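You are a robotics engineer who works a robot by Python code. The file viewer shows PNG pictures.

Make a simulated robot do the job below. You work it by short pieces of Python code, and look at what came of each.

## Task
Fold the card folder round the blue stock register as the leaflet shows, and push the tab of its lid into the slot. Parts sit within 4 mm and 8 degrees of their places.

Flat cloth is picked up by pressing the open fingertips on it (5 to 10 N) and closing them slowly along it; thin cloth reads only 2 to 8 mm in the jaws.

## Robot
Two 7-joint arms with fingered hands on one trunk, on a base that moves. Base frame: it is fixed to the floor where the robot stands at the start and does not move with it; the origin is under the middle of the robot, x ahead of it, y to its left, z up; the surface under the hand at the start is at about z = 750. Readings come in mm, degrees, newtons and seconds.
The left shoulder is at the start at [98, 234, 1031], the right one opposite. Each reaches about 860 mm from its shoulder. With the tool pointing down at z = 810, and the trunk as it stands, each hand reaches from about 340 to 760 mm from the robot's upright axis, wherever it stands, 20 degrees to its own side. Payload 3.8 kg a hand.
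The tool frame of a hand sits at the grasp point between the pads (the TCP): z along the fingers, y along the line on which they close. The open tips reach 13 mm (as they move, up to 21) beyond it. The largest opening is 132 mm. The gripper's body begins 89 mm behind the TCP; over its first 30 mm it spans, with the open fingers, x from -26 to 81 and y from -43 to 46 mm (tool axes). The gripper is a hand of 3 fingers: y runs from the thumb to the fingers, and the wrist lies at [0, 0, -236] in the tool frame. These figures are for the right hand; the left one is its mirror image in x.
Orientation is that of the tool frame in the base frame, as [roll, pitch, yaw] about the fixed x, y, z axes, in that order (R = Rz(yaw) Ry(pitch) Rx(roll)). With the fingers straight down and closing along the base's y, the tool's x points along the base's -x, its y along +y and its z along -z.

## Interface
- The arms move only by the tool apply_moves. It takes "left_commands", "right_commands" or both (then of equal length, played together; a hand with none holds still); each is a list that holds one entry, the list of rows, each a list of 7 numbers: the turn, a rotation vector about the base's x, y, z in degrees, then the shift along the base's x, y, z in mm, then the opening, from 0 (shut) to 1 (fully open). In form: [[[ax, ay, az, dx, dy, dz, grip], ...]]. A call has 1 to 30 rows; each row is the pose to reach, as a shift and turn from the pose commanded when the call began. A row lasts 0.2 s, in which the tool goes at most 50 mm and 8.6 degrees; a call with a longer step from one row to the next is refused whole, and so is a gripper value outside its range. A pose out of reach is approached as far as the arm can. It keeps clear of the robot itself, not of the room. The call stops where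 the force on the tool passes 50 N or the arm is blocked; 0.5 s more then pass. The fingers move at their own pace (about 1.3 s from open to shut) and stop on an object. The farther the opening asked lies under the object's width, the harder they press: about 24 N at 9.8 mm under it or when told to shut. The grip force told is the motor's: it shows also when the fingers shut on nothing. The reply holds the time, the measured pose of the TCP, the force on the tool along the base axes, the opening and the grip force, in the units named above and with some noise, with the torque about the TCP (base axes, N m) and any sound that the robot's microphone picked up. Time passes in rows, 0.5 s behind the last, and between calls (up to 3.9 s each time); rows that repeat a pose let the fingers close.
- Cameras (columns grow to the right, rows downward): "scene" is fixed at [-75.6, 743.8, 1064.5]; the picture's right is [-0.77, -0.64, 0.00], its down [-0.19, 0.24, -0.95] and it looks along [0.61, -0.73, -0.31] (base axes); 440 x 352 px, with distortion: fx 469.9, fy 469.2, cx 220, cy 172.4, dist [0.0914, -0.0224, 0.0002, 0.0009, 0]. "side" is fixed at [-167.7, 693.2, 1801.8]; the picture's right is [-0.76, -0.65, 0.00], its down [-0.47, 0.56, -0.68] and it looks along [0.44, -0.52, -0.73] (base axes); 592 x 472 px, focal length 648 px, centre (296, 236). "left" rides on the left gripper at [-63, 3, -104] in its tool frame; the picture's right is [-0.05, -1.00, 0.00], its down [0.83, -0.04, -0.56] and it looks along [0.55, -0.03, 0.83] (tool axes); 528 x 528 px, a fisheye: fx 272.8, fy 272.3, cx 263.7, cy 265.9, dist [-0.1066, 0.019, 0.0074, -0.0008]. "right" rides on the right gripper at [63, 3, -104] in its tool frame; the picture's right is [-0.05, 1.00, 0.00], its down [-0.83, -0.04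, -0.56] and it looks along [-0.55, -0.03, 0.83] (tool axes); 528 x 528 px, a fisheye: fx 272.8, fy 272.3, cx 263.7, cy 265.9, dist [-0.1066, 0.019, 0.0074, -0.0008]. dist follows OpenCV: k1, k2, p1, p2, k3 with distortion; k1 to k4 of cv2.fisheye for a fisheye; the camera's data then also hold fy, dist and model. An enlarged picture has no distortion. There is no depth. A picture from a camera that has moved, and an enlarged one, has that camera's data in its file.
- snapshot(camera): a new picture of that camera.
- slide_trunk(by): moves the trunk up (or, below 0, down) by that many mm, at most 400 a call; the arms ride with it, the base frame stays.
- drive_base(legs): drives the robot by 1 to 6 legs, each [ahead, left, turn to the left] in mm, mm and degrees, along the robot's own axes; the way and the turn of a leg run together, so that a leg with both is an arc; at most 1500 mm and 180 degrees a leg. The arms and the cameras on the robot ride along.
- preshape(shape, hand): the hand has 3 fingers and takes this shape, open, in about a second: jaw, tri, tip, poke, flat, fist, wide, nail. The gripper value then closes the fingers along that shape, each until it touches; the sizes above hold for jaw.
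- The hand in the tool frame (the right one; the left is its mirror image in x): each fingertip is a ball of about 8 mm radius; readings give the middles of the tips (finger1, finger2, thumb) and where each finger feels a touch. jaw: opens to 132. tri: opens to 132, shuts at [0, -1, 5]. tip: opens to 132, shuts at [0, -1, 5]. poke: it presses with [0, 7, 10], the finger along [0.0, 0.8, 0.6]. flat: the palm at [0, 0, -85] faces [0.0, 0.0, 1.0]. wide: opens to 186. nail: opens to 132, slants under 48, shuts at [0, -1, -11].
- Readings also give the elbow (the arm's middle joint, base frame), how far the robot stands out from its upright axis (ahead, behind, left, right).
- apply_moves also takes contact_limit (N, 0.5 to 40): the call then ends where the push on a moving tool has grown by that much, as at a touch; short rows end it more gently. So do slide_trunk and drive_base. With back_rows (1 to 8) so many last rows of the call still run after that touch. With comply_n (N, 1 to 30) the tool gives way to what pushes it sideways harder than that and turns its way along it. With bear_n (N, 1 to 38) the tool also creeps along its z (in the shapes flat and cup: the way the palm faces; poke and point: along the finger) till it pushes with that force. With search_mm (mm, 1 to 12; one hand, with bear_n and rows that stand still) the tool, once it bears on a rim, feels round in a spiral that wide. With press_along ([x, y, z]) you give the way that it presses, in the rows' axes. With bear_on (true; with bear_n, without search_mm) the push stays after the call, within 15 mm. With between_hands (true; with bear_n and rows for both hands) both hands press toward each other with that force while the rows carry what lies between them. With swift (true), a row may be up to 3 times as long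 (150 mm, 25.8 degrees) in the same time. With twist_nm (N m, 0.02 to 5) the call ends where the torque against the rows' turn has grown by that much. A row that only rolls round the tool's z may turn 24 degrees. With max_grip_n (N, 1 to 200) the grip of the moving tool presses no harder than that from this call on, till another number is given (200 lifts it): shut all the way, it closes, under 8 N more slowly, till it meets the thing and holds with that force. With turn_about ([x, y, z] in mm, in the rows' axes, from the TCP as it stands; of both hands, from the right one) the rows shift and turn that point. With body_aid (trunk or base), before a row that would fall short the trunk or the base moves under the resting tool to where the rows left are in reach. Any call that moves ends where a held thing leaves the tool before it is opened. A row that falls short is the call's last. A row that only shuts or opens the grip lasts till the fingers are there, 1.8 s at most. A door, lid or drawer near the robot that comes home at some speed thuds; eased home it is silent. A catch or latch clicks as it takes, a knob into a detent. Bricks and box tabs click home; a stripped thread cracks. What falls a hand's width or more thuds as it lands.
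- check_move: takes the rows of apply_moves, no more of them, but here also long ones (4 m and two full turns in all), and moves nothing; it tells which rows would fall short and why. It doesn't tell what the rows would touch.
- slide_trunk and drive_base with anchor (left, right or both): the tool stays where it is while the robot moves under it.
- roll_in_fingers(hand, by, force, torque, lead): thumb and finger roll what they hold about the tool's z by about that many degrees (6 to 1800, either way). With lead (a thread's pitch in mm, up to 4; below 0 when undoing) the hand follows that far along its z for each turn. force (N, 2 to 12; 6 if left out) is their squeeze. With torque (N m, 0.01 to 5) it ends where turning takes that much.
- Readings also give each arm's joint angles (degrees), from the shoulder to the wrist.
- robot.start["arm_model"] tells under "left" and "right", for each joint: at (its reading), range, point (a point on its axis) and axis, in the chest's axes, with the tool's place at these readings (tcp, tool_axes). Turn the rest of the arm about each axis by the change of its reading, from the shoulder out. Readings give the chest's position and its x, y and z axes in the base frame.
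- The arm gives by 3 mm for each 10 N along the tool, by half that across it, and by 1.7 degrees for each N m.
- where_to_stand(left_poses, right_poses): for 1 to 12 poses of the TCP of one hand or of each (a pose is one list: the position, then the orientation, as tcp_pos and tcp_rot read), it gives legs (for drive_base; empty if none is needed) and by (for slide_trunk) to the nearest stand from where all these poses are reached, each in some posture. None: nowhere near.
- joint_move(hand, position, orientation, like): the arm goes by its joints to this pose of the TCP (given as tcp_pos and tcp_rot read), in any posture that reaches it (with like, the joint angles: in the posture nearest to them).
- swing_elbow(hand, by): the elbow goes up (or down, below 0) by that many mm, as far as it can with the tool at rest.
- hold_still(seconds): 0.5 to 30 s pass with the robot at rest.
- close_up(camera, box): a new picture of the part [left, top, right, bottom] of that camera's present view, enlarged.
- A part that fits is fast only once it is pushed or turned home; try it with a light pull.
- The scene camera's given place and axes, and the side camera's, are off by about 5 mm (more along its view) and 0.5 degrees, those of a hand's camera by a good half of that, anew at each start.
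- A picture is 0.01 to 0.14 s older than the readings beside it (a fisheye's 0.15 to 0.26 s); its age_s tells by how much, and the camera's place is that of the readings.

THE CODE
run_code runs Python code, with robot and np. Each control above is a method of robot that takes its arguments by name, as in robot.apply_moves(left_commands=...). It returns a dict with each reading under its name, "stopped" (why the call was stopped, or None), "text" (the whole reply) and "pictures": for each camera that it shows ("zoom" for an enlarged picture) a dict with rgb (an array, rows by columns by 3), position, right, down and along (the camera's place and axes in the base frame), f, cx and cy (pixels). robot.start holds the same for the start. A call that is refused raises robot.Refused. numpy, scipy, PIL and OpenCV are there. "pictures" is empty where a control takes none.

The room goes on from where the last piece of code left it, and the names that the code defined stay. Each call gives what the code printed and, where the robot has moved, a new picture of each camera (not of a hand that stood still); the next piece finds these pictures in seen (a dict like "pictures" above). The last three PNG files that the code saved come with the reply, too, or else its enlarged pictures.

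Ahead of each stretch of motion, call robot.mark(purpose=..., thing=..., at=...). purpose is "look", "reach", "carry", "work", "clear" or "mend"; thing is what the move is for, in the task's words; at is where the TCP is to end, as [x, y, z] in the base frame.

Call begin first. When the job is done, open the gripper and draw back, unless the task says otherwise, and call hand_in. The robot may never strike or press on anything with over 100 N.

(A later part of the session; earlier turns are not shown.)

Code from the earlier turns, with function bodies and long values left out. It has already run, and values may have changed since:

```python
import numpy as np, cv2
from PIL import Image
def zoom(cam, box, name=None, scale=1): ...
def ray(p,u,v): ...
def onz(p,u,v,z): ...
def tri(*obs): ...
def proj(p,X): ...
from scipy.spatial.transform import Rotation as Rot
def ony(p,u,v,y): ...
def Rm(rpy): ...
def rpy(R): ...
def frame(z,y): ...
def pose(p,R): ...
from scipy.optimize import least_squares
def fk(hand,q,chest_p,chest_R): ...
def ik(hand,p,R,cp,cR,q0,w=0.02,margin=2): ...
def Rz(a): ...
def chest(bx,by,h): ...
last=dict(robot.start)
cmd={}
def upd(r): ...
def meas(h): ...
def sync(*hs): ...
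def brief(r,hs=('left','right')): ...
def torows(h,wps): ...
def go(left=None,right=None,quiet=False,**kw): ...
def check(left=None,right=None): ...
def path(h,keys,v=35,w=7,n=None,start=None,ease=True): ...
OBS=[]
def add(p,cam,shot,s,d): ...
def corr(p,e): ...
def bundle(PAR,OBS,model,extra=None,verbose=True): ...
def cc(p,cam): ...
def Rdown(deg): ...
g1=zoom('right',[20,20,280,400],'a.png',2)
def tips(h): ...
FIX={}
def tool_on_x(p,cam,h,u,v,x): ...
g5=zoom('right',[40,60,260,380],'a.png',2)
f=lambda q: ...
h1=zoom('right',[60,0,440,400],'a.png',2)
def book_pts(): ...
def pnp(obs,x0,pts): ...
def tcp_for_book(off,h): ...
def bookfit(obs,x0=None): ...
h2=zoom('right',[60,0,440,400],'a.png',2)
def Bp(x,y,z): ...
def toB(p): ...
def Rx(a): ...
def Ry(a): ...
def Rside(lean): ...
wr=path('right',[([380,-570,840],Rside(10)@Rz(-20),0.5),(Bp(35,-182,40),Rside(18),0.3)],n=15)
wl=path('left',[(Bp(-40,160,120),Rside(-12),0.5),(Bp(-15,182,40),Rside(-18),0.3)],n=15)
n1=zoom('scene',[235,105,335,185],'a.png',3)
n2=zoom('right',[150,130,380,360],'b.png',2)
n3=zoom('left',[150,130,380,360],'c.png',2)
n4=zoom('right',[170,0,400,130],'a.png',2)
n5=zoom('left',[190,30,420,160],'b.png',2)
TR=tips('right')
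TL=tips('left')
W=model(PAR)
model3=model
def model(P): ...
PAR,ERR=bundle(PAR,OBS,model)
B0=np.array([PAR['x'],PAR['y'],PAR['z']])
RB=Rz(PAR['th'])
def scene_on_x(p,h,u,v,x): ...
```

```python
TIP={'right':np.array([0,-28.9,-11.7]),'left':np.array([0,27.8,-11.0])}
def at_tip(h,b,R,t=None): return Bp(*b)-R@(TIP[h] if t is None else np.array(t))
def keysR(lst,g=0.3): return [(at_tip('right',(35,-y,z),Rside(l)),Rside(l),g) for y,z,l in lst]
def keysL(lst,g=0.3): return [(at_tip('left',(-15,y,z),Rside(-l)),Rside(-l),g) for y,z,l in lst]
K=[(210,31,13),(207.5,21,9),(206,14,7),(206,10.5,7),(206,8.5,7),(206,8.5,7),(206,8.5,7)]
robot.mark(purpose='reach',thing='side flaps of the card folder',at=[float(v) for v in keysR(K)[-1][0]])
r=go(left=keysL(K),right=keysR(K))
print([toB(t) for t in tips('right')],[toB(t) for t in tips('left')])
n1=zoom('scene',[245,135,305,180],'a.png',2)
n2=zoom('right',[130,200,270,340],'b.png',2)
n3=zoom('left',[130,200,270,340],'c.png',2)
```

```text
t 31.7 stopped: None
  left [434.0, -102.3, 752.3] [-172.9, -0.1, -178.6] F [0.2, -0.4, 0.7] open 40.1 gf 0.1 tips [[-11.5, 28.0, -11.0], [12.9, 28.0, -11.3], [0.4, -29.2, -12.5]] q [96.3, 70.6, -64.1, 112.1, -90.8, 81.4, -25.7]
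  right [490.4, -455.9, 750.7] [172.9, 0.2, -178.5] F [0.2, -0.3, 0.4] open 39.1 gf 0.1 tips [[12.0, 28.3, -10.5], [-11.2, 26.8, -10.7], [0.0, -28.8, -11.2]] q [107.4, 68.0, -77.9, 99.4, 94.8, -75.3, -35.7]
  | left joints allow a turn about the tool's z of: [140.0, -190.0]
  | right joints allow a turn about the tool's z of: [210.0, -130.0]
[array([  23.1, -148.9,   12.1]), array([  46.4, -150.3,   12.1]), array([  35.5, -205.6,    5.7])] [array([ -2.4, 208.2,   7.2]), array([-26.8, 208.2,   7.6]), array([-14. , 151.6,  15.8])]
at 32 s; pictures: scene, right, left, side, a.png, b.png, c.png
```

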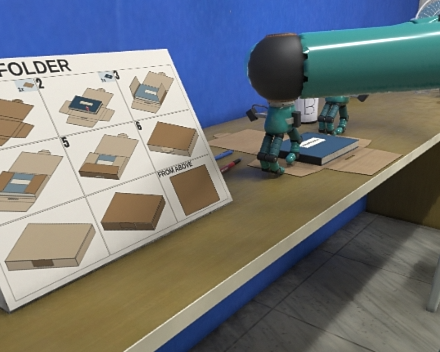

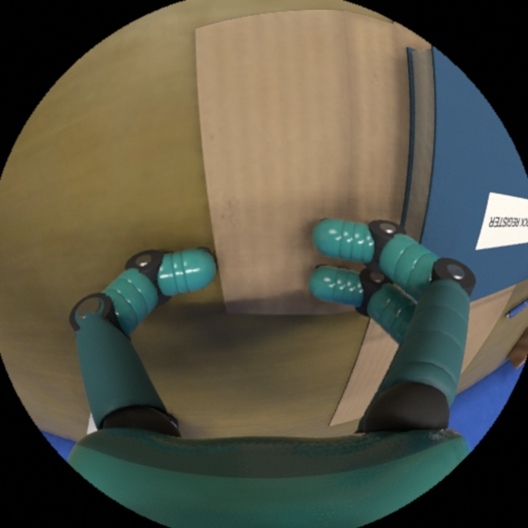

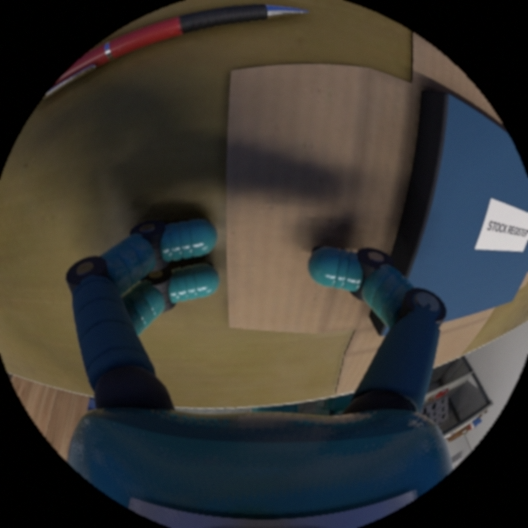

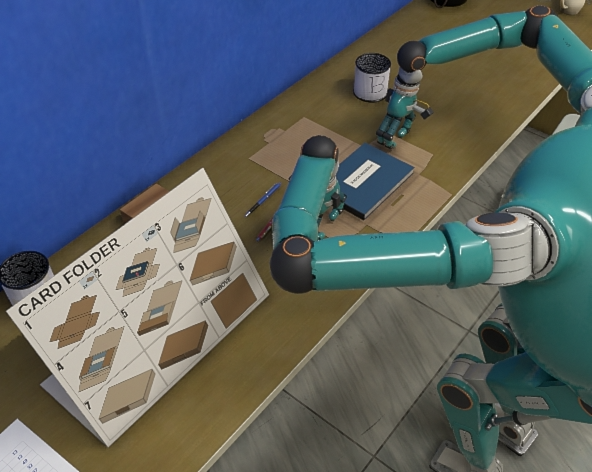

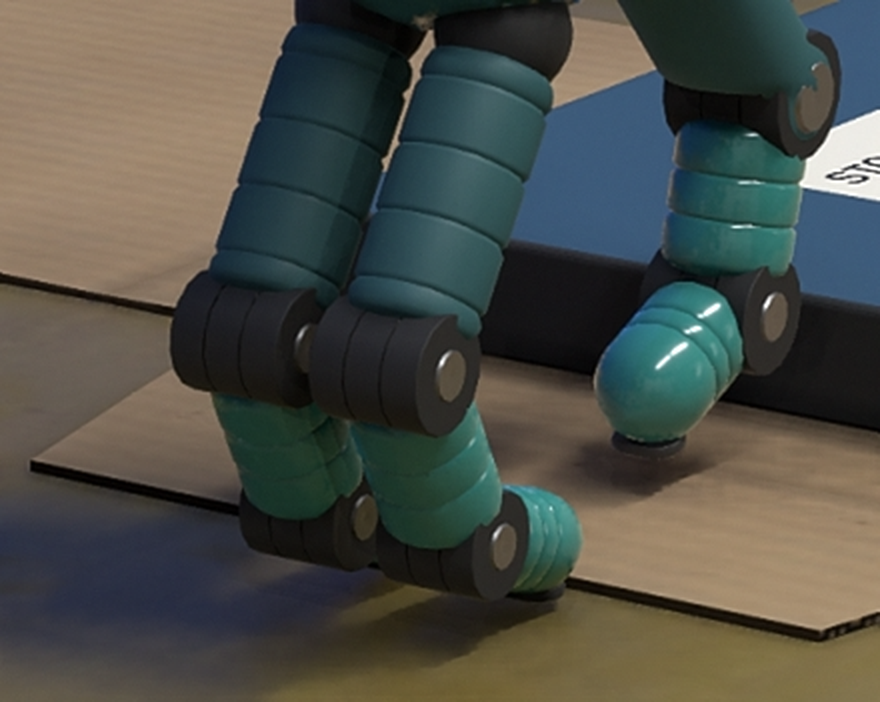

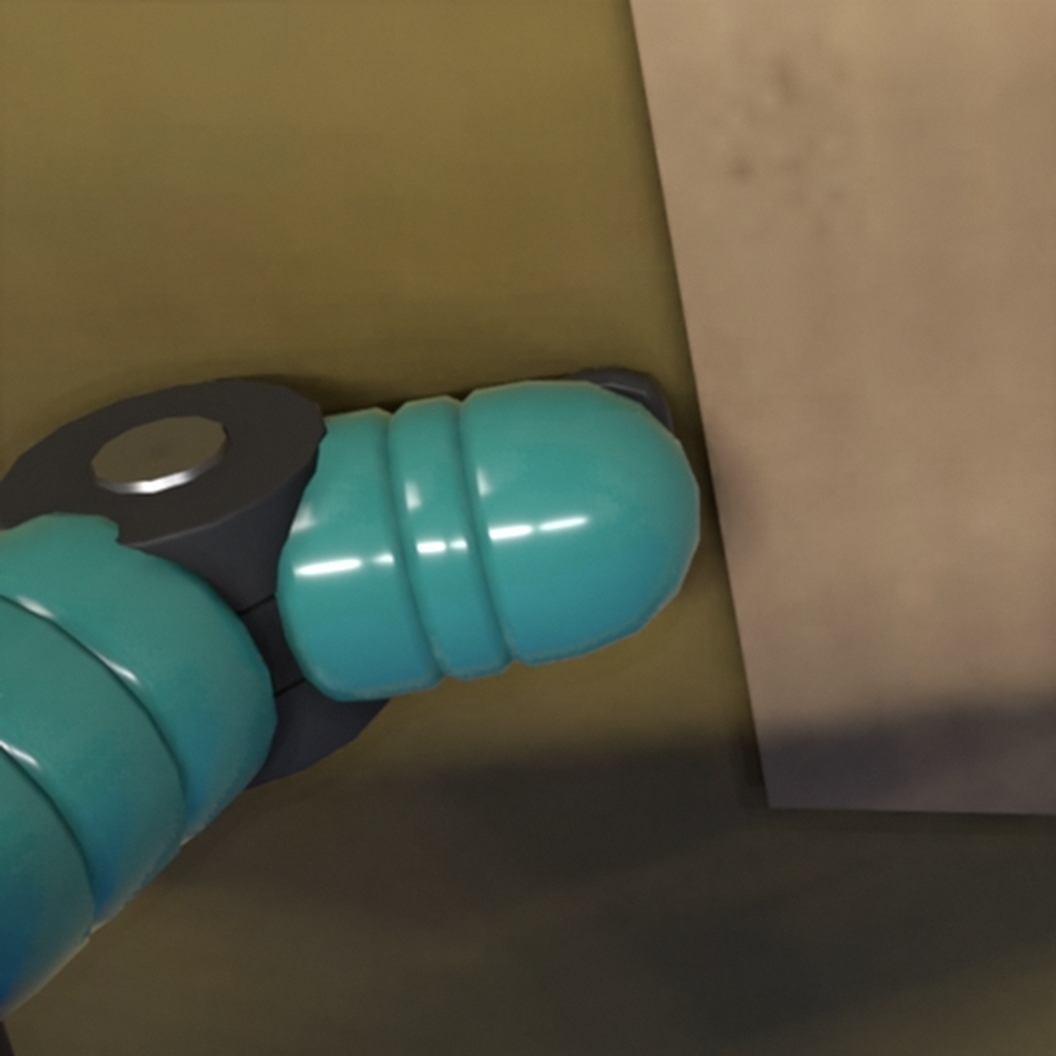

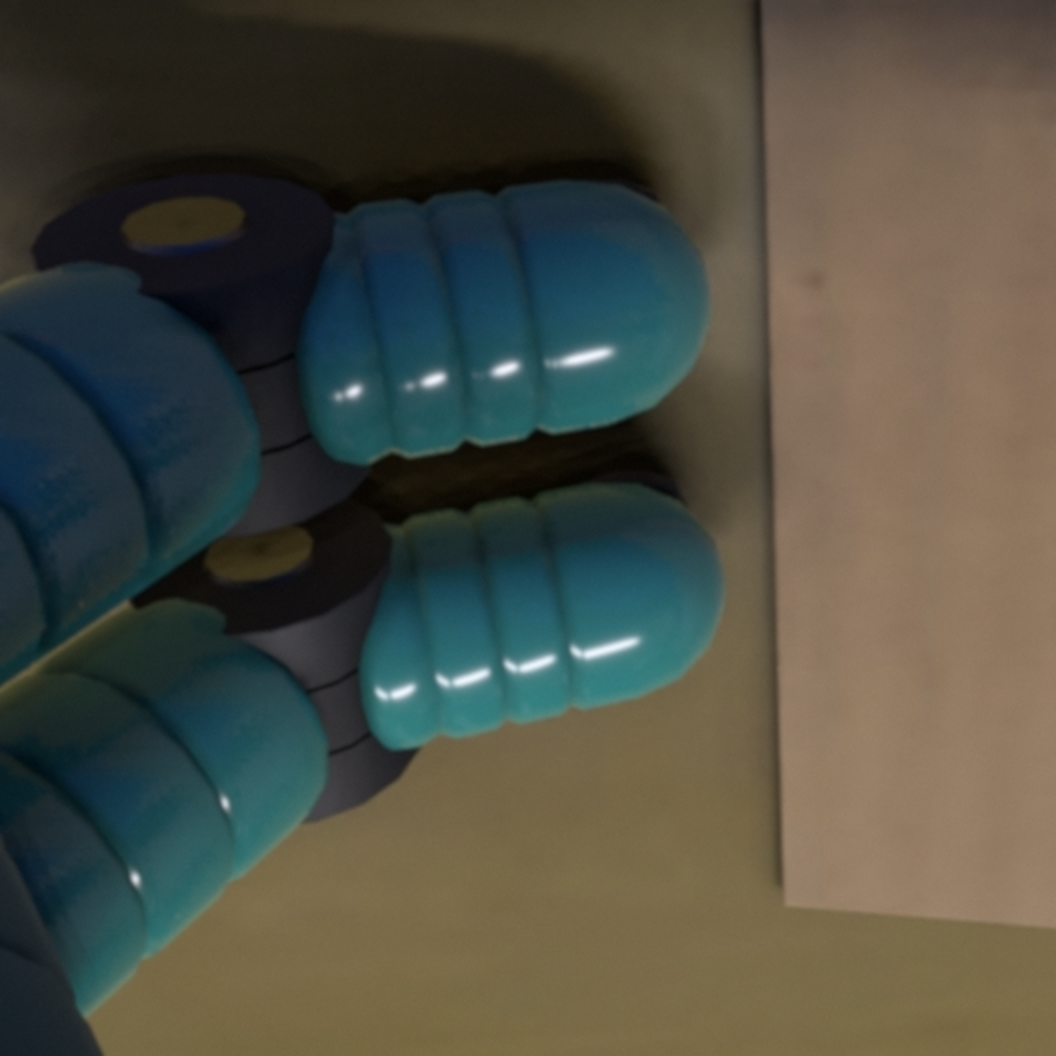

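```python
robot.mark(purpose='work',thing='side flaps of the card folder',at=[float(v) for v in cmd['right'][0]])
cl,cr=cmd['left'],cmd['right']
print(cl[0],cr[0])
wl=[(cl[0]+RB@[0,-d,0],cl[1],0.3) for d in (0.5,1,1.5,2,2,2)]
wr=[(cr[0],cr[1],0.3)]*6
r=go(left=wl,right=wr,bear_n=2.5,press_along=[0,0,-1])
print([toB(t) for t in tips('right')],[toB(t) for t in tips('left')])
n1=zoom('scene',[245,135,305,180],'a.png',2)
n2=zoom('right',[130,200,270,340],'b.png',1)
n3=zoom('left',[130,200,270,340],'c.png',1)
```

```text
[ 432.8 -104.3  753.5] [ 490.1 -456.1  752.9]
t 33.1 stopped: None
  left [432.8, -103.9, 750.4] [-173.0, -0.1, -178.6] F [0.2, 1.3, 3.9] open 40.1 gf 0.0 tips [[-11.5, 28.0, -11.0], [12.9, 28.0, -11.3], [0.4, -29.2, -12.5]] q [96.1, 70.3, -64.3, 112.1, -91.3, 81.3, -25.5]
  right [489.4, -455.3, 750.4] [173.1, 0.3, -178.6] F [-0.1, -0.2, 3.6] open 39.4 gf 0.2 tips [[12.0, 28.3, -10.5], [-11.2, 26.8, -10.7], [-0.8, -28.0, -12.1]] q [107.3, 67.9, -77.9, 99.3, 94.5, -75.3, -35.7]
  | left_touch: [[-12.2, 28.2, -2.7], [11.0, 28.2, -3.3], -]
  | right_touch: [-, -, [0.4, -29.9, -4.5]]
  | left joints allow a turn about the tool's z of: [140.0, -190.0]
  | right joints allow a turn about the tool's z of: [210.0, -130.0]
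[array([  22.2, -148.2,   11.6]), array([  45.4, -149.7,   11.8]), array([  35.2, -204.3,    6.5])] [array([ -3.6, 206.6,   5.4]), array([-28. , 206.6,   5.7]), array([-15.3, 150. ,  13.8])]
at 33 s; pictures: scene, side, a.png, b.png, c.png
```

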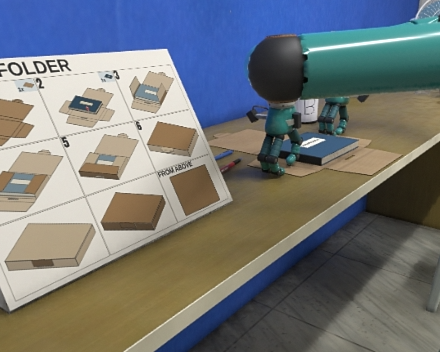

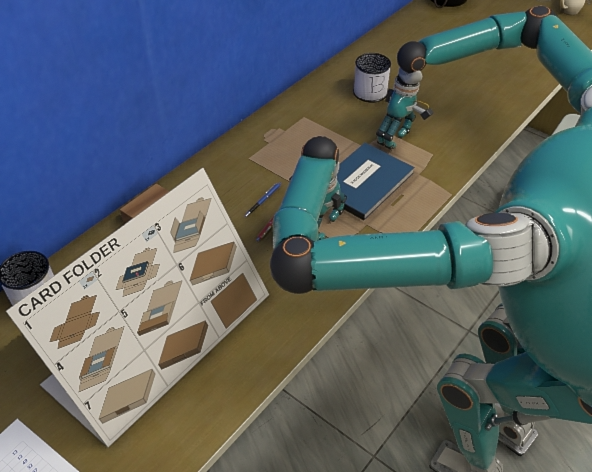

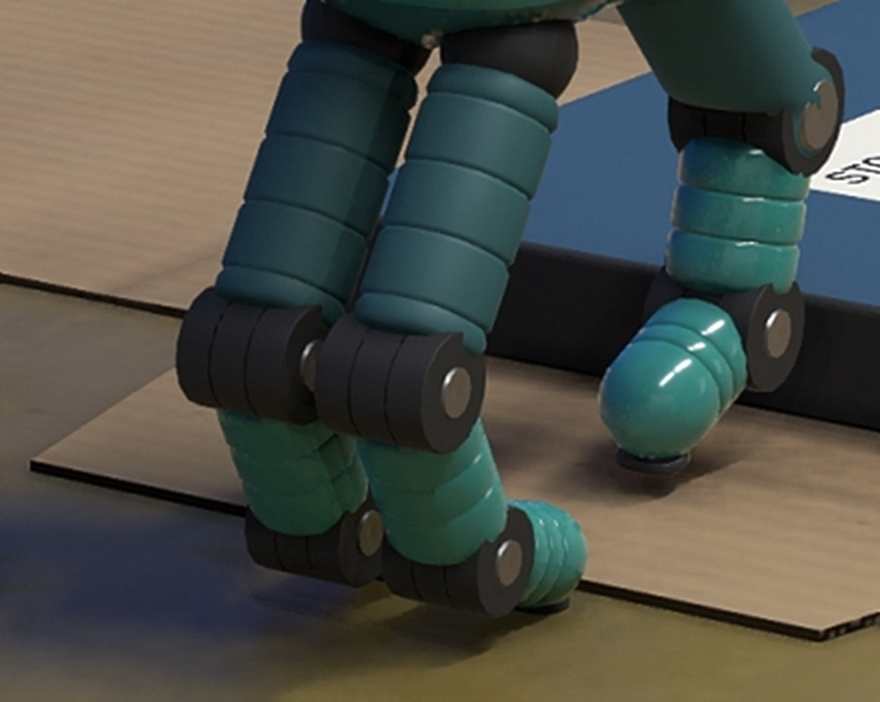

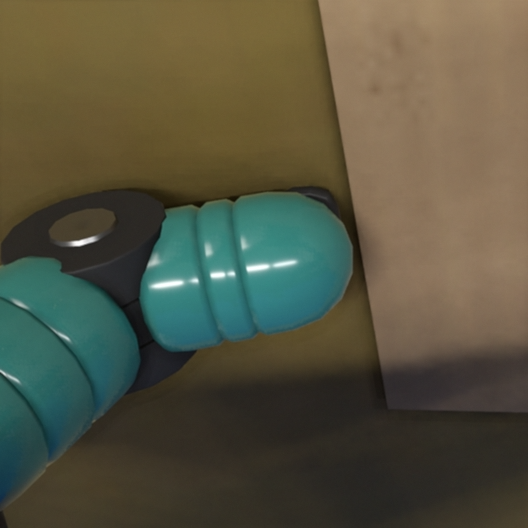

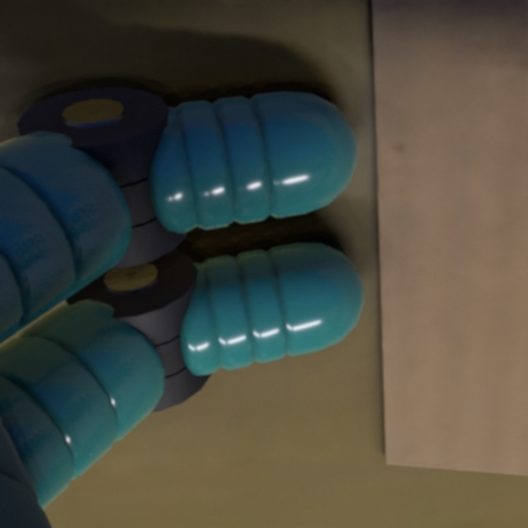

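```python
def state(hs=('left','right')):
    for h in hs: print(h,'tips(B)',[toB(t) for t in tips(h)],'F',last[h+'_contact_force'],'T',last[h+'_ft_torque'])
cl,cr=cmd['left'],cmd['right']
wl=[(cl[0]+RB@[0,-d,0],cl[1],0.3) for d in (1.5,3,4.5,5.7,7,7,7)]
wr=[(cr[0]+RB@[0,d,0],cr[1],0.3) for d in (1,2,3,4,5,5,5)]
r=go(left=wl,right=wr,bear_n=2,press_along=[0,0,-1])
state()
n1=zoom('scene',[245,135,305,180],'a.png',2)
n2=zoom('right',[130,200,270,340],'b.png',1)
n3=zoom('left',[130,200,270,340],'c.png',1)
```

```text
t 35.0 stopped: None
  left [432.0, -111.1, 752.2] [-173.1, -0.1, -178.6] F [0.2, 3.6, 4.1] open 40.4 gf 0.1 tips [[-11.4, 29.5, -9.3], [11.1, 28.7, -10.0], [0.4, -29.2, -12.5]] q [96.6, 69.2, -64.4, 111.9, -91.5, 81.8, -24.5]
  right [490.7, -450.8, 750.4] [173.0, 0.2, -178.6] F [0.6, -3.5, 0.4] open 39.9 gf 0.1 tips [[12.0, 28.3, -10.5], [-11.2, 26.8, -10.7], [-0.8, -29.7, -10.9]] q [107.5, 67.4, -77.8, 99.4, 94.6, -75.6, -35.1]
  | left_touch: [[-10.8, 26.3, -2.9], [12.2, 25.1, -2.8], -]
  | right_touch: [-, -, [-0.5, -25.2, -2.5]]
  | left joints allow a turn about the tool's z of: [140.0, -190.0]
  | right joints allow a turn about the tool's z of: [210.0, -130.0]
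left tips(B) [array([ -4.7, 200.7,   5.3]), array([-27.1, 199.9,   6.2]), array([-16.2, 142.8,  15.6])] F [0.2, 3.6, 4.1] T [0.11, -0.03, -0.01]
right tips(B) [array([  23.6, -143.8,   11.7]), array([  46.8, -145.2,   11.8]), array([  36.6, -201.4,    5.1])] F [0.6, -3.5, 0.4] T [0.0, 0.02, 0.03]
at 35 s; pictures: scene, right, left, side, a.png, b.png, c.png
```

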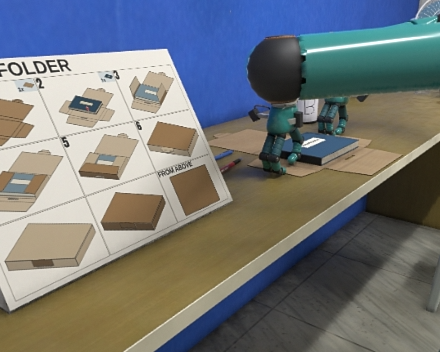

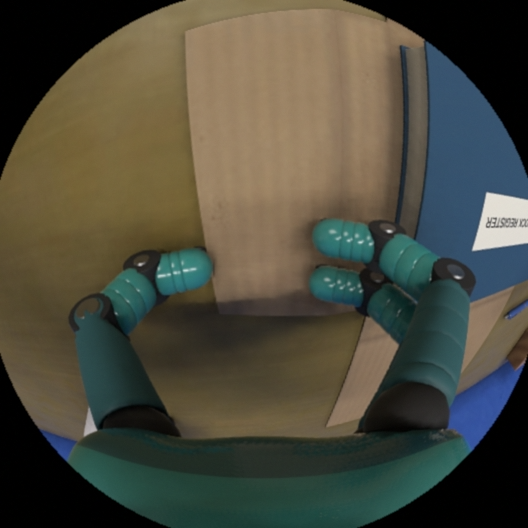

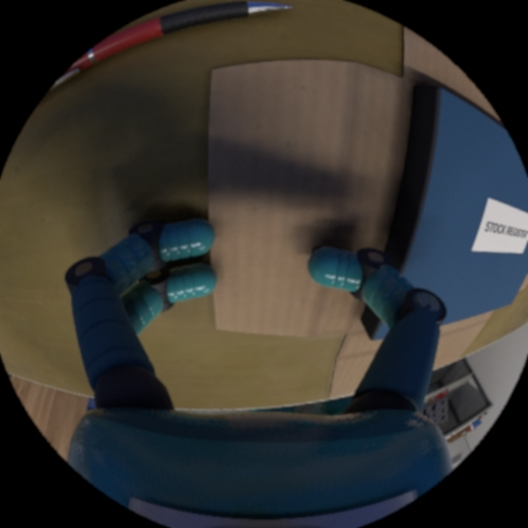

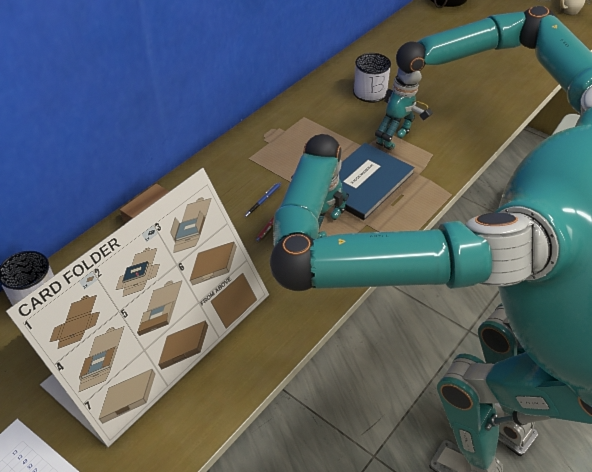

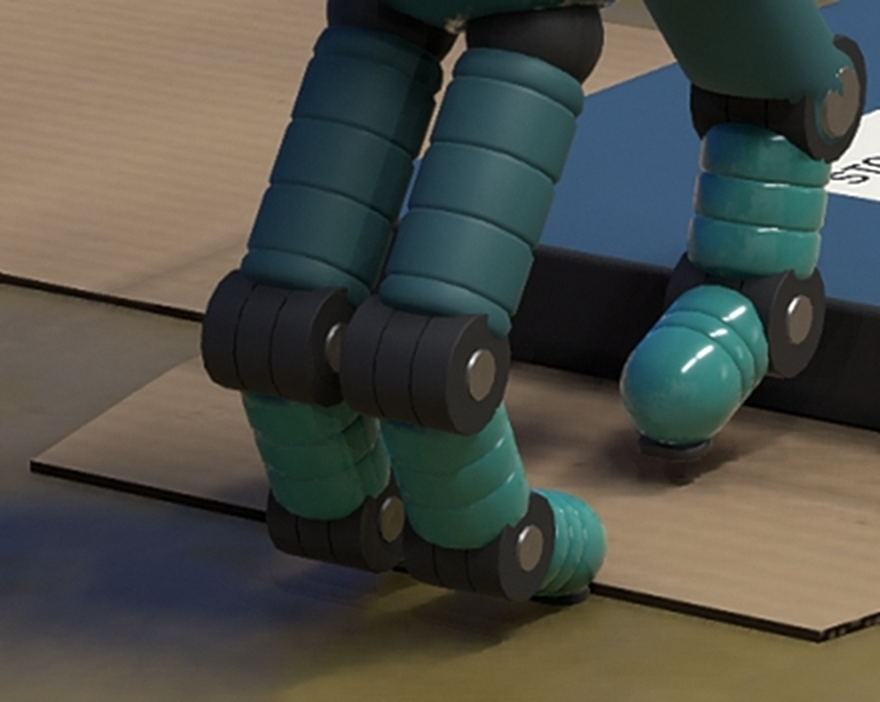

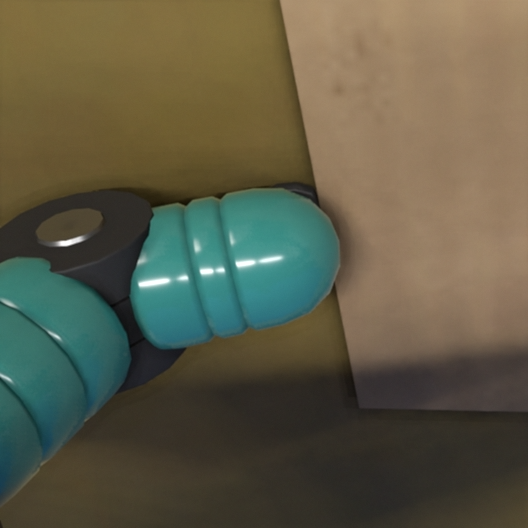

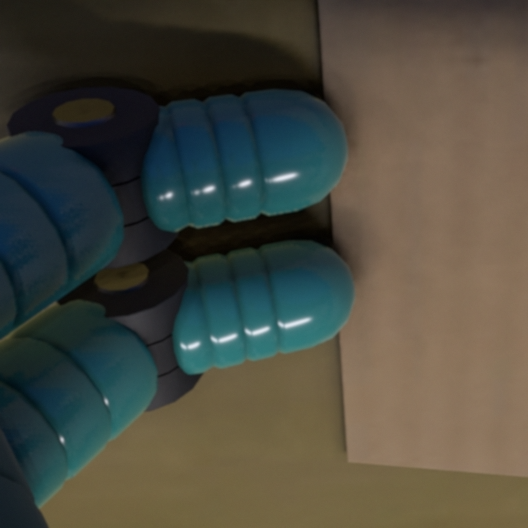

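```python
cl,cr=cmd['left'],cmd['right']
K=[(0.5,0.7),(1,2),(1.3,4),(1.6,6),(2,8),(2,8)]
wl=[(cl[0]+RB@[0,-d,z],cl[1],0.3) for d,z in K]
wr=[(cr[0]+RB@[0,d,z],cr[1],0.3) for d,z in K]
r=go(left=wl,right=wr)
state()
n1=zoom('scene',[245,120,385,185],'a.png',3)
n2=zoom('right',[130,200,270,340],'b.png',1)
n3=zoom('left',[130,200,270,340],'c.png',1)
```

```text
t 36.7 stopped: None
  left [432.9, -110.8, 757.6] [-173.1, -0.3, -178.5] F [-1.1, 6.2, -0.1] open 40.0 gf 0.1 tips [[-11.4, 29.5, -9.3], [11.1, 28.7, -10.0], [0.4, -29.2, -12.5]] q [97.2, 69.4, -64.0, 111.9, -90.7, 82.5, -24.4]
  right [490.6, -451.5, 758.4] [173.2, 0.3, -178.8] F [1.6, -8.1, 0.9] open 39.6 gf 0.0 tips [[12.0, 28.3, -10.5], [-11.2, 26.8, -10.7], [0.6, -30.1, -11.5]] q [108.1, 67.6, -77.4, 99.4, 95.0, -76.4, -35.0]
  | left_touch: [[-11.4, 25.4, -1.7], [11.6, 25.0, -2.7], -]
  | right_touch: [-, -, [0.5, -23.9, -3.4]]
  | left joints allow a turn about the tool's z of: [140.0, -190.0]
  | right joints allow a turn about the tool's z of: [210.0, -130.0]
left tips(B) [array([ -3.8, 201. ,  10.7]), array([-26.3, 200.2,  11.6]), array([-15.2, 143.1,  21. ])] F [-1.1, 6.2, -0.1] T [0.03, 0.03, 0.04]
right tips(B) [array([  23.6, -144.4,   19.6]), array([  46.8, -145.9,   19.7]), array([  35. , -202.5,   13.7])] F [1.6, -8.1, 0.9] T [0.01, 0.0, 0.03]
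at 37 s; pictures: scene, right, left, side, a.png, b.png, c.png
```

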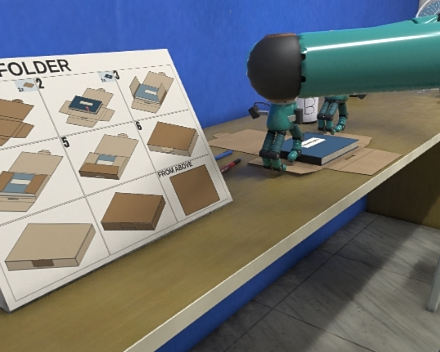

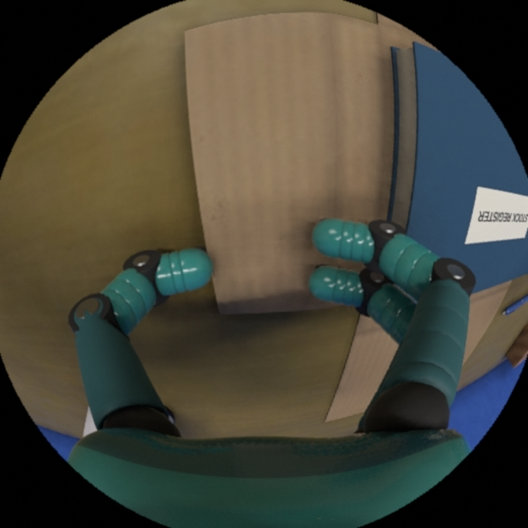

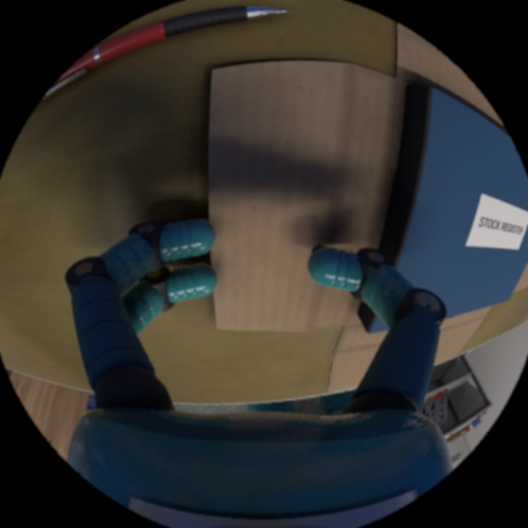

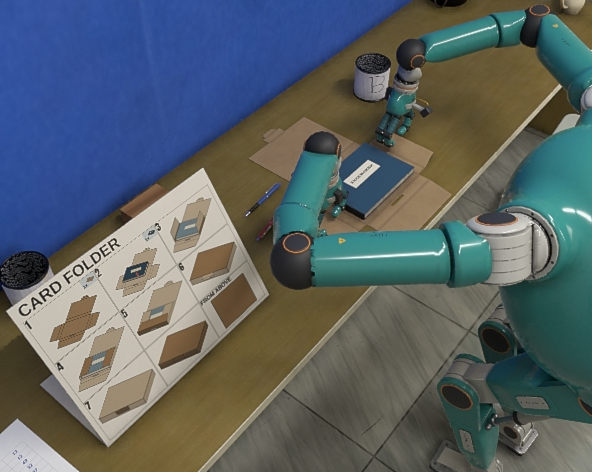

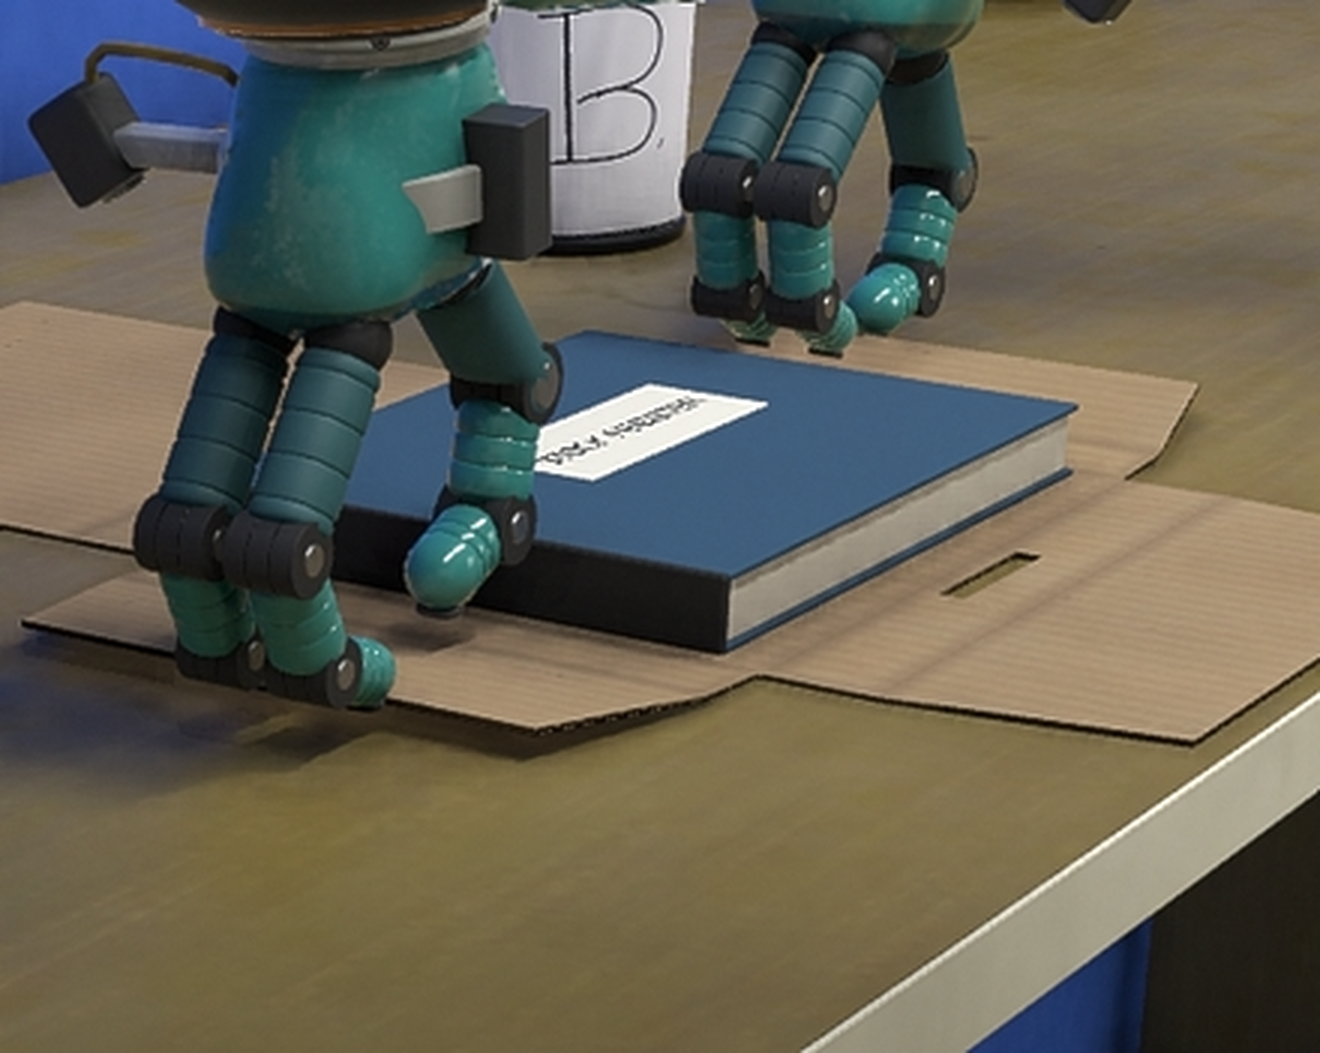

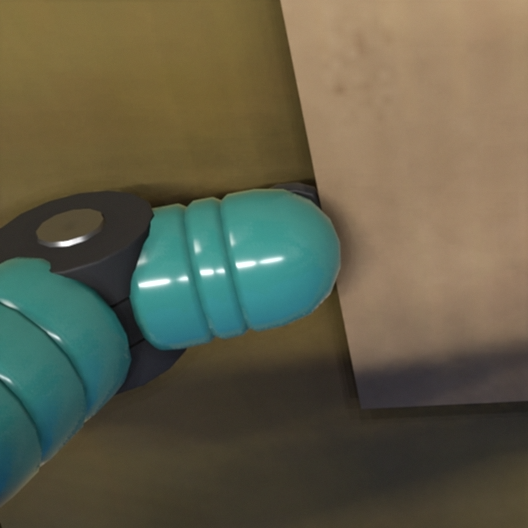

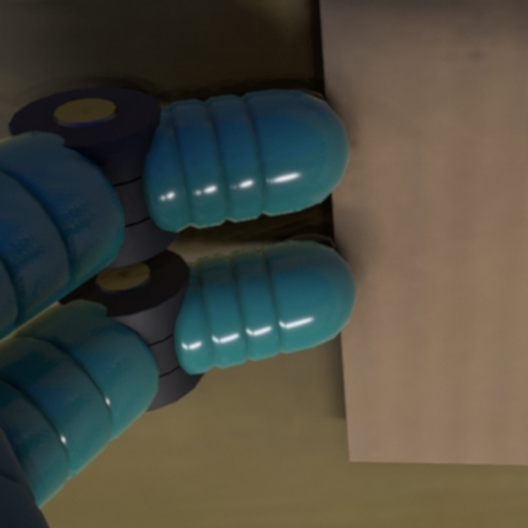

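```python
ST=dict(x=PAR['x'],y=PAR['y'],th=PAR['th'],aL=0,bL=0,aR=0,bR=0,aF=0,bF=0,aD=0,bD=0,aT=0,bT=0,kx=5.2,ky=-1.0,kth=0)
ZC=PAR['z']-0.8   # mid-plane of the card in the cameras' frame
def chain(r0,lens,angs):
    out=[(r0,0.)]; t=0
    for l,a in zip(lens,angs):
        t+=np.radians(a); out.append((out[-1][0]+l*np.cos(t),out[-1][1]+l*np.sin(t)))
    return out
def fold_local(s):
    P=PAR; a,b=P['a'],P['b']; L={}
    cF=chain(a,[P['fw'],P['ff']],[s['aF'],s['bF']]); cS=chain(a,[P['s0'],P['s1']-P['s0']],[s['aF'],0])
    cD=chain(a,[P['dw'],P['dl'],P['t1'],P['g1']],[s['aD'],s['bD'],s['aT'],s['bT']])
    for g,n in ((1,'l'),(-1,'r')):
        L['b_f'+n]=(-a,g*b,0); L['b_b'+n]=(a,g*b,0)
        L['Fc_'+n]=(-cF[1][0],g*b,cF[1][1]); L['F_'+n]=(-cF[2][0],g*P['fe'],cF[2][1])
        L['si_'+n]=(-cS[1][0],g*P['sl'],cS[1][1]); L['so_'+n]=(-cS[2][0],g*P['sl'],cS[2][1])
        for k,i,w in (('Dc',1,'de'),('D',2,'de'),('T0',2,'tw'),('T1',3,'tw'),('G0',3,'gw'),('G1',4,'ge')): L[k+'_'+n]=(cD[i][0],g*P[w],cD[i][1])
        N=n.upper(); c=chain(b,[P['sw'],P['sf']],[s['a'+N],s['b'+N]])
        for t,m in ((-1,'f'),(1,'b')):
            L[N+'c_'+m]=(t*(a-1),g*c[1][0],c[1][1]); L[N+'_'+m]=(t*P['se'],g*c[2][0],c[2][1])
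            o=np.array([s['kx'],s['ky'],0.8]); R=Rz(s['kth'])
            L['K_'+m+n]=o+R@[t*P['ka'],g*P['kb'],P['kh']]; L['B_'+m+n]=o+R@[t*P['ka'],g*P['kb'],0]
            L['Lb_'+m+n]=o+R@[P['lx']+t*P['la'],P['ly']+g*P['lb'],P['kh']]
    return {k:np.array(v,float) for k,v in L.items()}
def fold_world(s):
    R=Rz(s['th']); o=np.array([s['x'],s['y'],ZC]); return {k:o+R@v for k,v in fold_local(s).items()}
POLY=[['b_fl','b_fr','b_br','b_bl'],['b_fl','Fc_l','Fc_r','b_fr'],['Fc_l','F_l','F_r','Fc_r'],['si_l','so_l','so_r','si_r'],['b_bl','Dc_l','Dc_r','b_br'],['Dc_l','D_l','D_r','Dc_r'],['T0_l','T1_l','T1_r','T0_r'],['G0_l','G1_l','G1_r','G0_r'],
 ['b_fl','Lc_f','Lc_b','b_bl'],['Lc_f','L_f','L_b','Lc_b'],['b_fr','Rc_f','Rc_b','b_br'],['Rc_f','R_f','R_b','Rc_b'],['K_fl','K_fr','K_br','K_bl']]
def overlay(p,cam,name,scale=2,s=None,pts=()):
    im=np.array(Image.fromarray(p['rgb']).resize((int(p['rgb'].shape[1]*scale),int(p['rgb'].shape[0]*scale)),Image.LANCZOS)); W=fold_world(s or ST); C=cc(p,cam)
    for poly in POLY:
        for k0,k1 in zip(poly,poly[1:]+poly[:1]):
            X=[W[k0]+(W[k1]-W[k0])*t for t in np.linspace(0,1,9)]
            q=[proj(C,x)*scale for x in X if (x-C['position'])@C['along']>15]
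            if len(q)>1: cv2.polylines(im,[np.round(np.clip(q,-2e4,2e4)*8).astype(np.int32)],False,(255,255,0),1,cv2.LINE_AA,3)
    for x in pts: cv2.circle(im,tuple((proj(C,x)*scale).astype(int)),3,(255,0,0),-1)
    Image.fromarray(im).save(name)
def fit(obs,free,prior=1e-3):
    O=[(cc(p,cam),k,np.array(uv)/sc) for p,cam,sc,d in obs for k,uv in d.items()]
    x0=np.array([ST[k] for k in free],float)
    def f(x):
        s=dict(ST); s.update(zip(free,x)); W=fold_world(s)
        return np.r_[np.concatenate([(proj(C,W[k])-uv)*np.linalg.norm(W[k]-C['position'])/C['f'] for C,k,uv in O]),prior*(x-x0)]
    s=least_squares(f,x0); ST.update(zip(free,map(float,s.x)))
    print({k:round(ST[k],1) for k in free},'rms mm',round(float(np.sqrt(np.mean(s.fun[:-len(free)]**2))),2),[(k,s.fun[2*i:2*i+2].round(1).tolist()) for i,(C,k,uv) in enumerate(O) if np.abs(s.fun[2*i:2*i+2]).max()>1.5])
def setB():
    global B0,RB
    B0=np.array([ST['x'],ST['y'],751.0]); RB=Rz(ST['th'])   # from now on z=0 is the card's mid-plane (table at 750.2)
fit([(n1,'scene',3,dict(b_fl=(758,680),b_fr=(1127,480),F_l=(1193,742),si_l=(943,596),si_r=(1015,555),K_fl=(731,576),K_fr=(1079,405),K_br=(588,331),B_fl=(727,653),B_fr=(1073,474),L_f=(537,733),L_b=(22,623),Lc_f=(695,705),R_f=(1198,385),Rc_f=(1158,463),D_r=(22,303),Lb_fl=(594,480),Lb_fr=(768,404),Lb_br=(654,383))),
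     (n2,'right',1,dict(R_b=(360,408))),(n3,'left',1,dict(L_f=(350,461)))],['x','y','th','aL','bL','aR','bR','kx','ky','kth'],prior=0.02)
setB(); state()
overlay(n1,'scene','a.png',3)
```

```text
{'x': 452.4, 'y': -281.9, 'th': 1.3, 'aL': -1.2, 'bL': 7.5, 'aR': -1.8, 'bR': 10.4, 'kx': 4.9, 'ky': -1.2, 'kth': 0.1} rms mm 0.56 [('R_b', [1.5, -0.0])]
left tips(B) [array([ -4.3, 202. ,  12.2]), array([-26.8, 201.2,  13.1]), array([-15.9, 144. ,  22.5])] F [-1.1, 6.2, -0.1] T [0.03, 0.03, 0.04]
right tips(B) [array([  22.3, -143.5,   21.1]), array([  45.5, -145.1,   21.3]), array([  33.6, -201.7,   15.3])] F [1.6, -8.1, 0.9] T [0.01, 0.0, 0.03]
at 37 s; pictures: a.png
```

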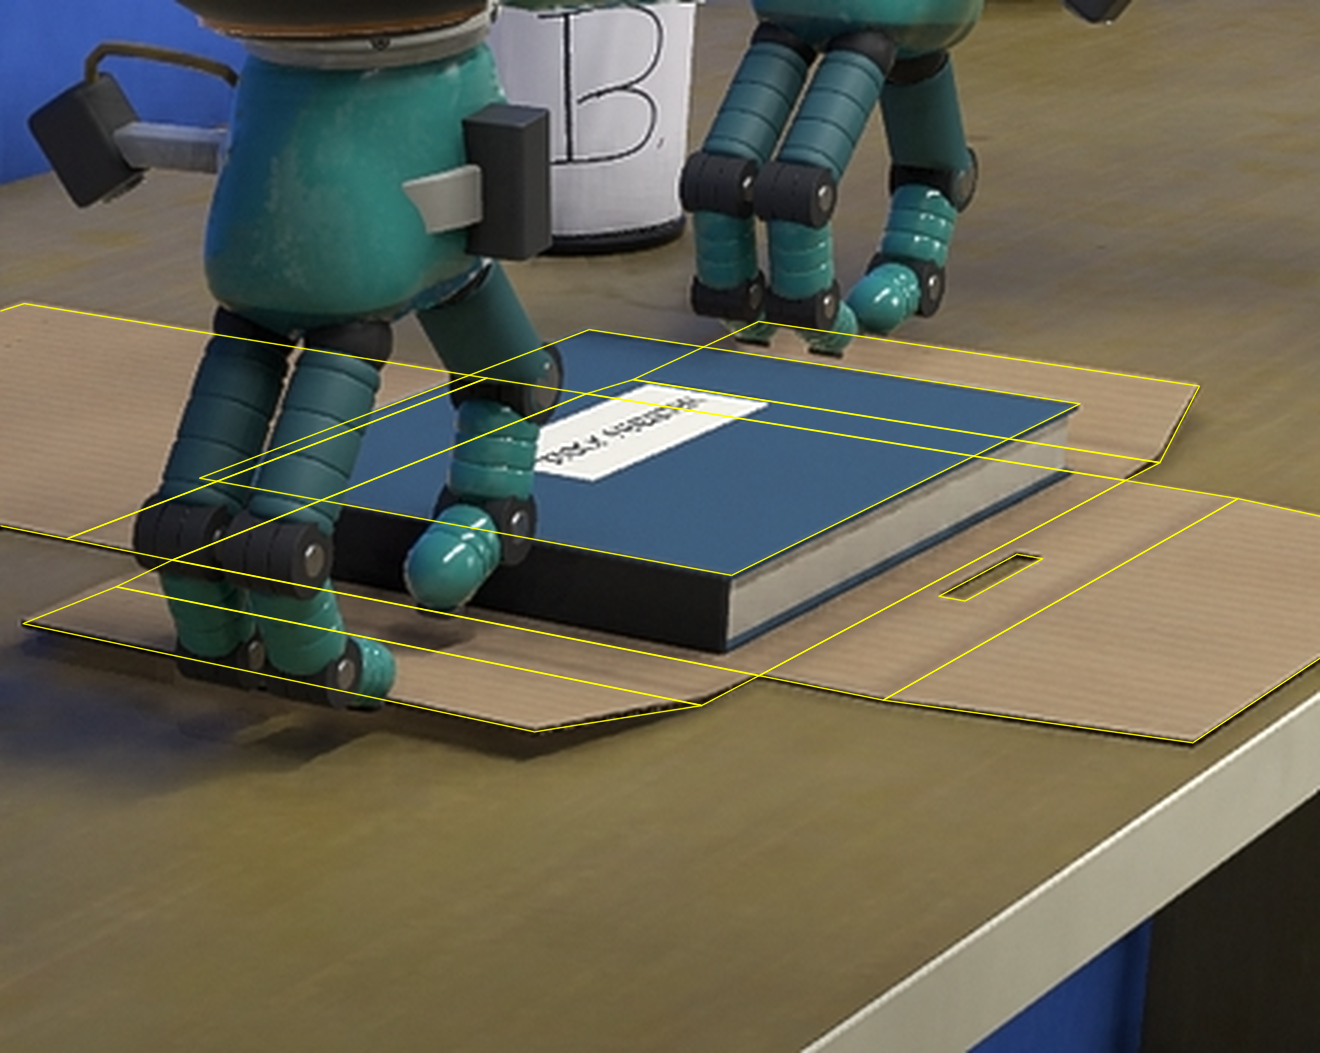

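```python
def cam_tool(p,h):
    C=np.column_stack([p['right'],p['down'],p['along']]); s=1 if h=='right' else -1
    p0=robot.start['pictures'][h]; C0=np.column_stack([p0['right'],p0['down'],p0['along']])
    return np.array(p['position']),C
for nm,p,c,R in [('g1',g1,[728,122,850],Rdown(181.6)),('g5',g5,[737.3,125.5,806.5],Rdown(181.8)),('h1',h1,[735,95,835],Rdown(181.8)),('h2',h2,[470,-250,850],Rdown(165)),('n4',n4,wr and at_tip('right',(0,0,0),Rside(18)),None)][:4]:
    C=np.column_stack([p['right'],p['down'],p['along']])
    print(nm,R.T@(p['position']-np.array(c)),np.round(Rot.from_matrix(R.T@C).as_euler('xyz',degrees=True),2).tolist())
for h,p in (('right',n2),('left',n3)):
    P,R=meas(h); print(h,R.T@(p['position']-P), cmd[h][0], P)
for h in ('left','right'):
    p=robot.start['pictures'][h]; print(h,Rm(robot.start[h+'_tcp_rot']).T@(p['position']-np.array(robot.start[h+'_tcp_pos'])))
```

```text
g1 [  62.8    4.6 -100.2] [-33.72, 0.02, 93.07]
g5 [  62.3    5.3 -103.4] [-33.85, -0.72, 92.94]
h1 [  62.7    5.2 -102.8] [-33.8, -0.11, 92.94]
h2 [  63.1    3.  -102.7] [-33.61, 0.21, 92.83]
right [  63.2    1.9 -103.3] [ 490.7 -448.8  758.4] [ 490.6 -451.5  758.4]
left [ -63.6    2.3 -105.1] [ 432.  -113.1  760.2] [ 432.9 -110.8  757.6]
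left [ -63.     1.9 -107.1]
right [  63.2    3.8 -103.6]
at 37 s; pictures: none, as the robot has not moved
```

```python
def edge(a,b,r0,l1,l2): return np.array(chain(r0,[l1,l2],[a,b])[-1])
def sedge(a,b): return edge(a,b,PAR['b'],PAR['sw'],PAR['sf'])
def cmd_tip(h,t=None): return toB(cmd[h][0]+cmd[h][1]@(TIP[h] if t is None else np.array(t)))
tl,tr=cmd_tip('left'),cmd_tip('right'); print(tl,tr)
offL=np.array([tl[1],tl[2]])-sedge(0,6.5); offR=np.array([-tr[1],tr[2]])-sedge(0,8); print(offL,offR)
XL,XR=tl[0],tr[0]
def side_rows(K,g=0.3):
    wl=[];wr=[]
    for a,b,dy,dz,lean in K:
        e=sedge(a,b)+[dy,dz]
        yl,zl=e+offL; yr,zr=e+offR
        wl.append((at_tip('left',(XL,yl,zl),Rside(-lean)),Rside(-lean),g)); wr.append((at_tip('right',(XR,-yr,zr),Rside(lean)),Rside(lean),g))
    return wl,wr
K=[(0,12,0.2,0,7),(1,17,0.5,0,7),(3,22,0.8,0,7),(7,25,1,0,7),(12,28,1.2,0,7.5),(18,30,1.4,0,8),(25,31,1.4,0,8.5),(32,32,1.4,0,9),(39,33,1.4,0,9.5),(45,34,1.4,0,10),(50,35,1.4,0,10)]
wl,wr=side_rows(K)
robot.mark(purpose='work',thing='side flaps of the card folder',at=[float(v) for v in wr[-1][0]])
r=go(left=wl,right=wr); state()
n1=zoom('scene',[245,95,385,185],'a.png',3)
```

```text
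[-16.6 198.1  16.8] [  34.5 -197.8   15.5]
[ 2.7 10.2] [2.5 7.4]
t 39.8 stopped: None
  left [434.5, -175.4, 832.5] [-170.1, -0.1, -178.8] F [0.5, -0.4, 0.2] open 37.7 gf 0.1 tips [[-11.8, 28.0, -11.0], [11.8, 27.4, -11.2], [0.4, -29.2, -12.5]] q [105.5, 62.5, -60.3, 109.6, -85.0, 88.1, -18.1]
  right [488.8, -387.7, 832.2] [170.1, 0.0, -178.7] F [0.6, 0.5, -0.6] open 38.9 gf 0.0 tips [[12.0, 28.3, -10.5], [-11.2, 26.8, -10.7], [0.4, -29.3, -11.4]] q [115.0, 62.0, -73.4, 97.4, 100.2, -82.0, -29.4]
  | left joints allow a turn about the tool's z of: [150.0, -190.0]
  | right joints allow a turn about the tool's z of: [200.0, -140.0]
left tips(B) [array([ -3.7, 136.3,  87.5]), array([-27.3, 135.8,  87.8]), array([-15.9,  80.3,  98.8])] F [0.5, -0.4, 0.2] T [-0.03, -0.01, 0.03]
right tips(B) [array([ 22. , -80.5,  96.4]), array([ 45.2, -82. ,  96.3]), array([  33.6, -137.4,   87.4])] F [0.6, 0.5, -0.6] T [0.01, 0.02, -0.02]
at 40 s; pictures: scene, right, left, side, a.png
```

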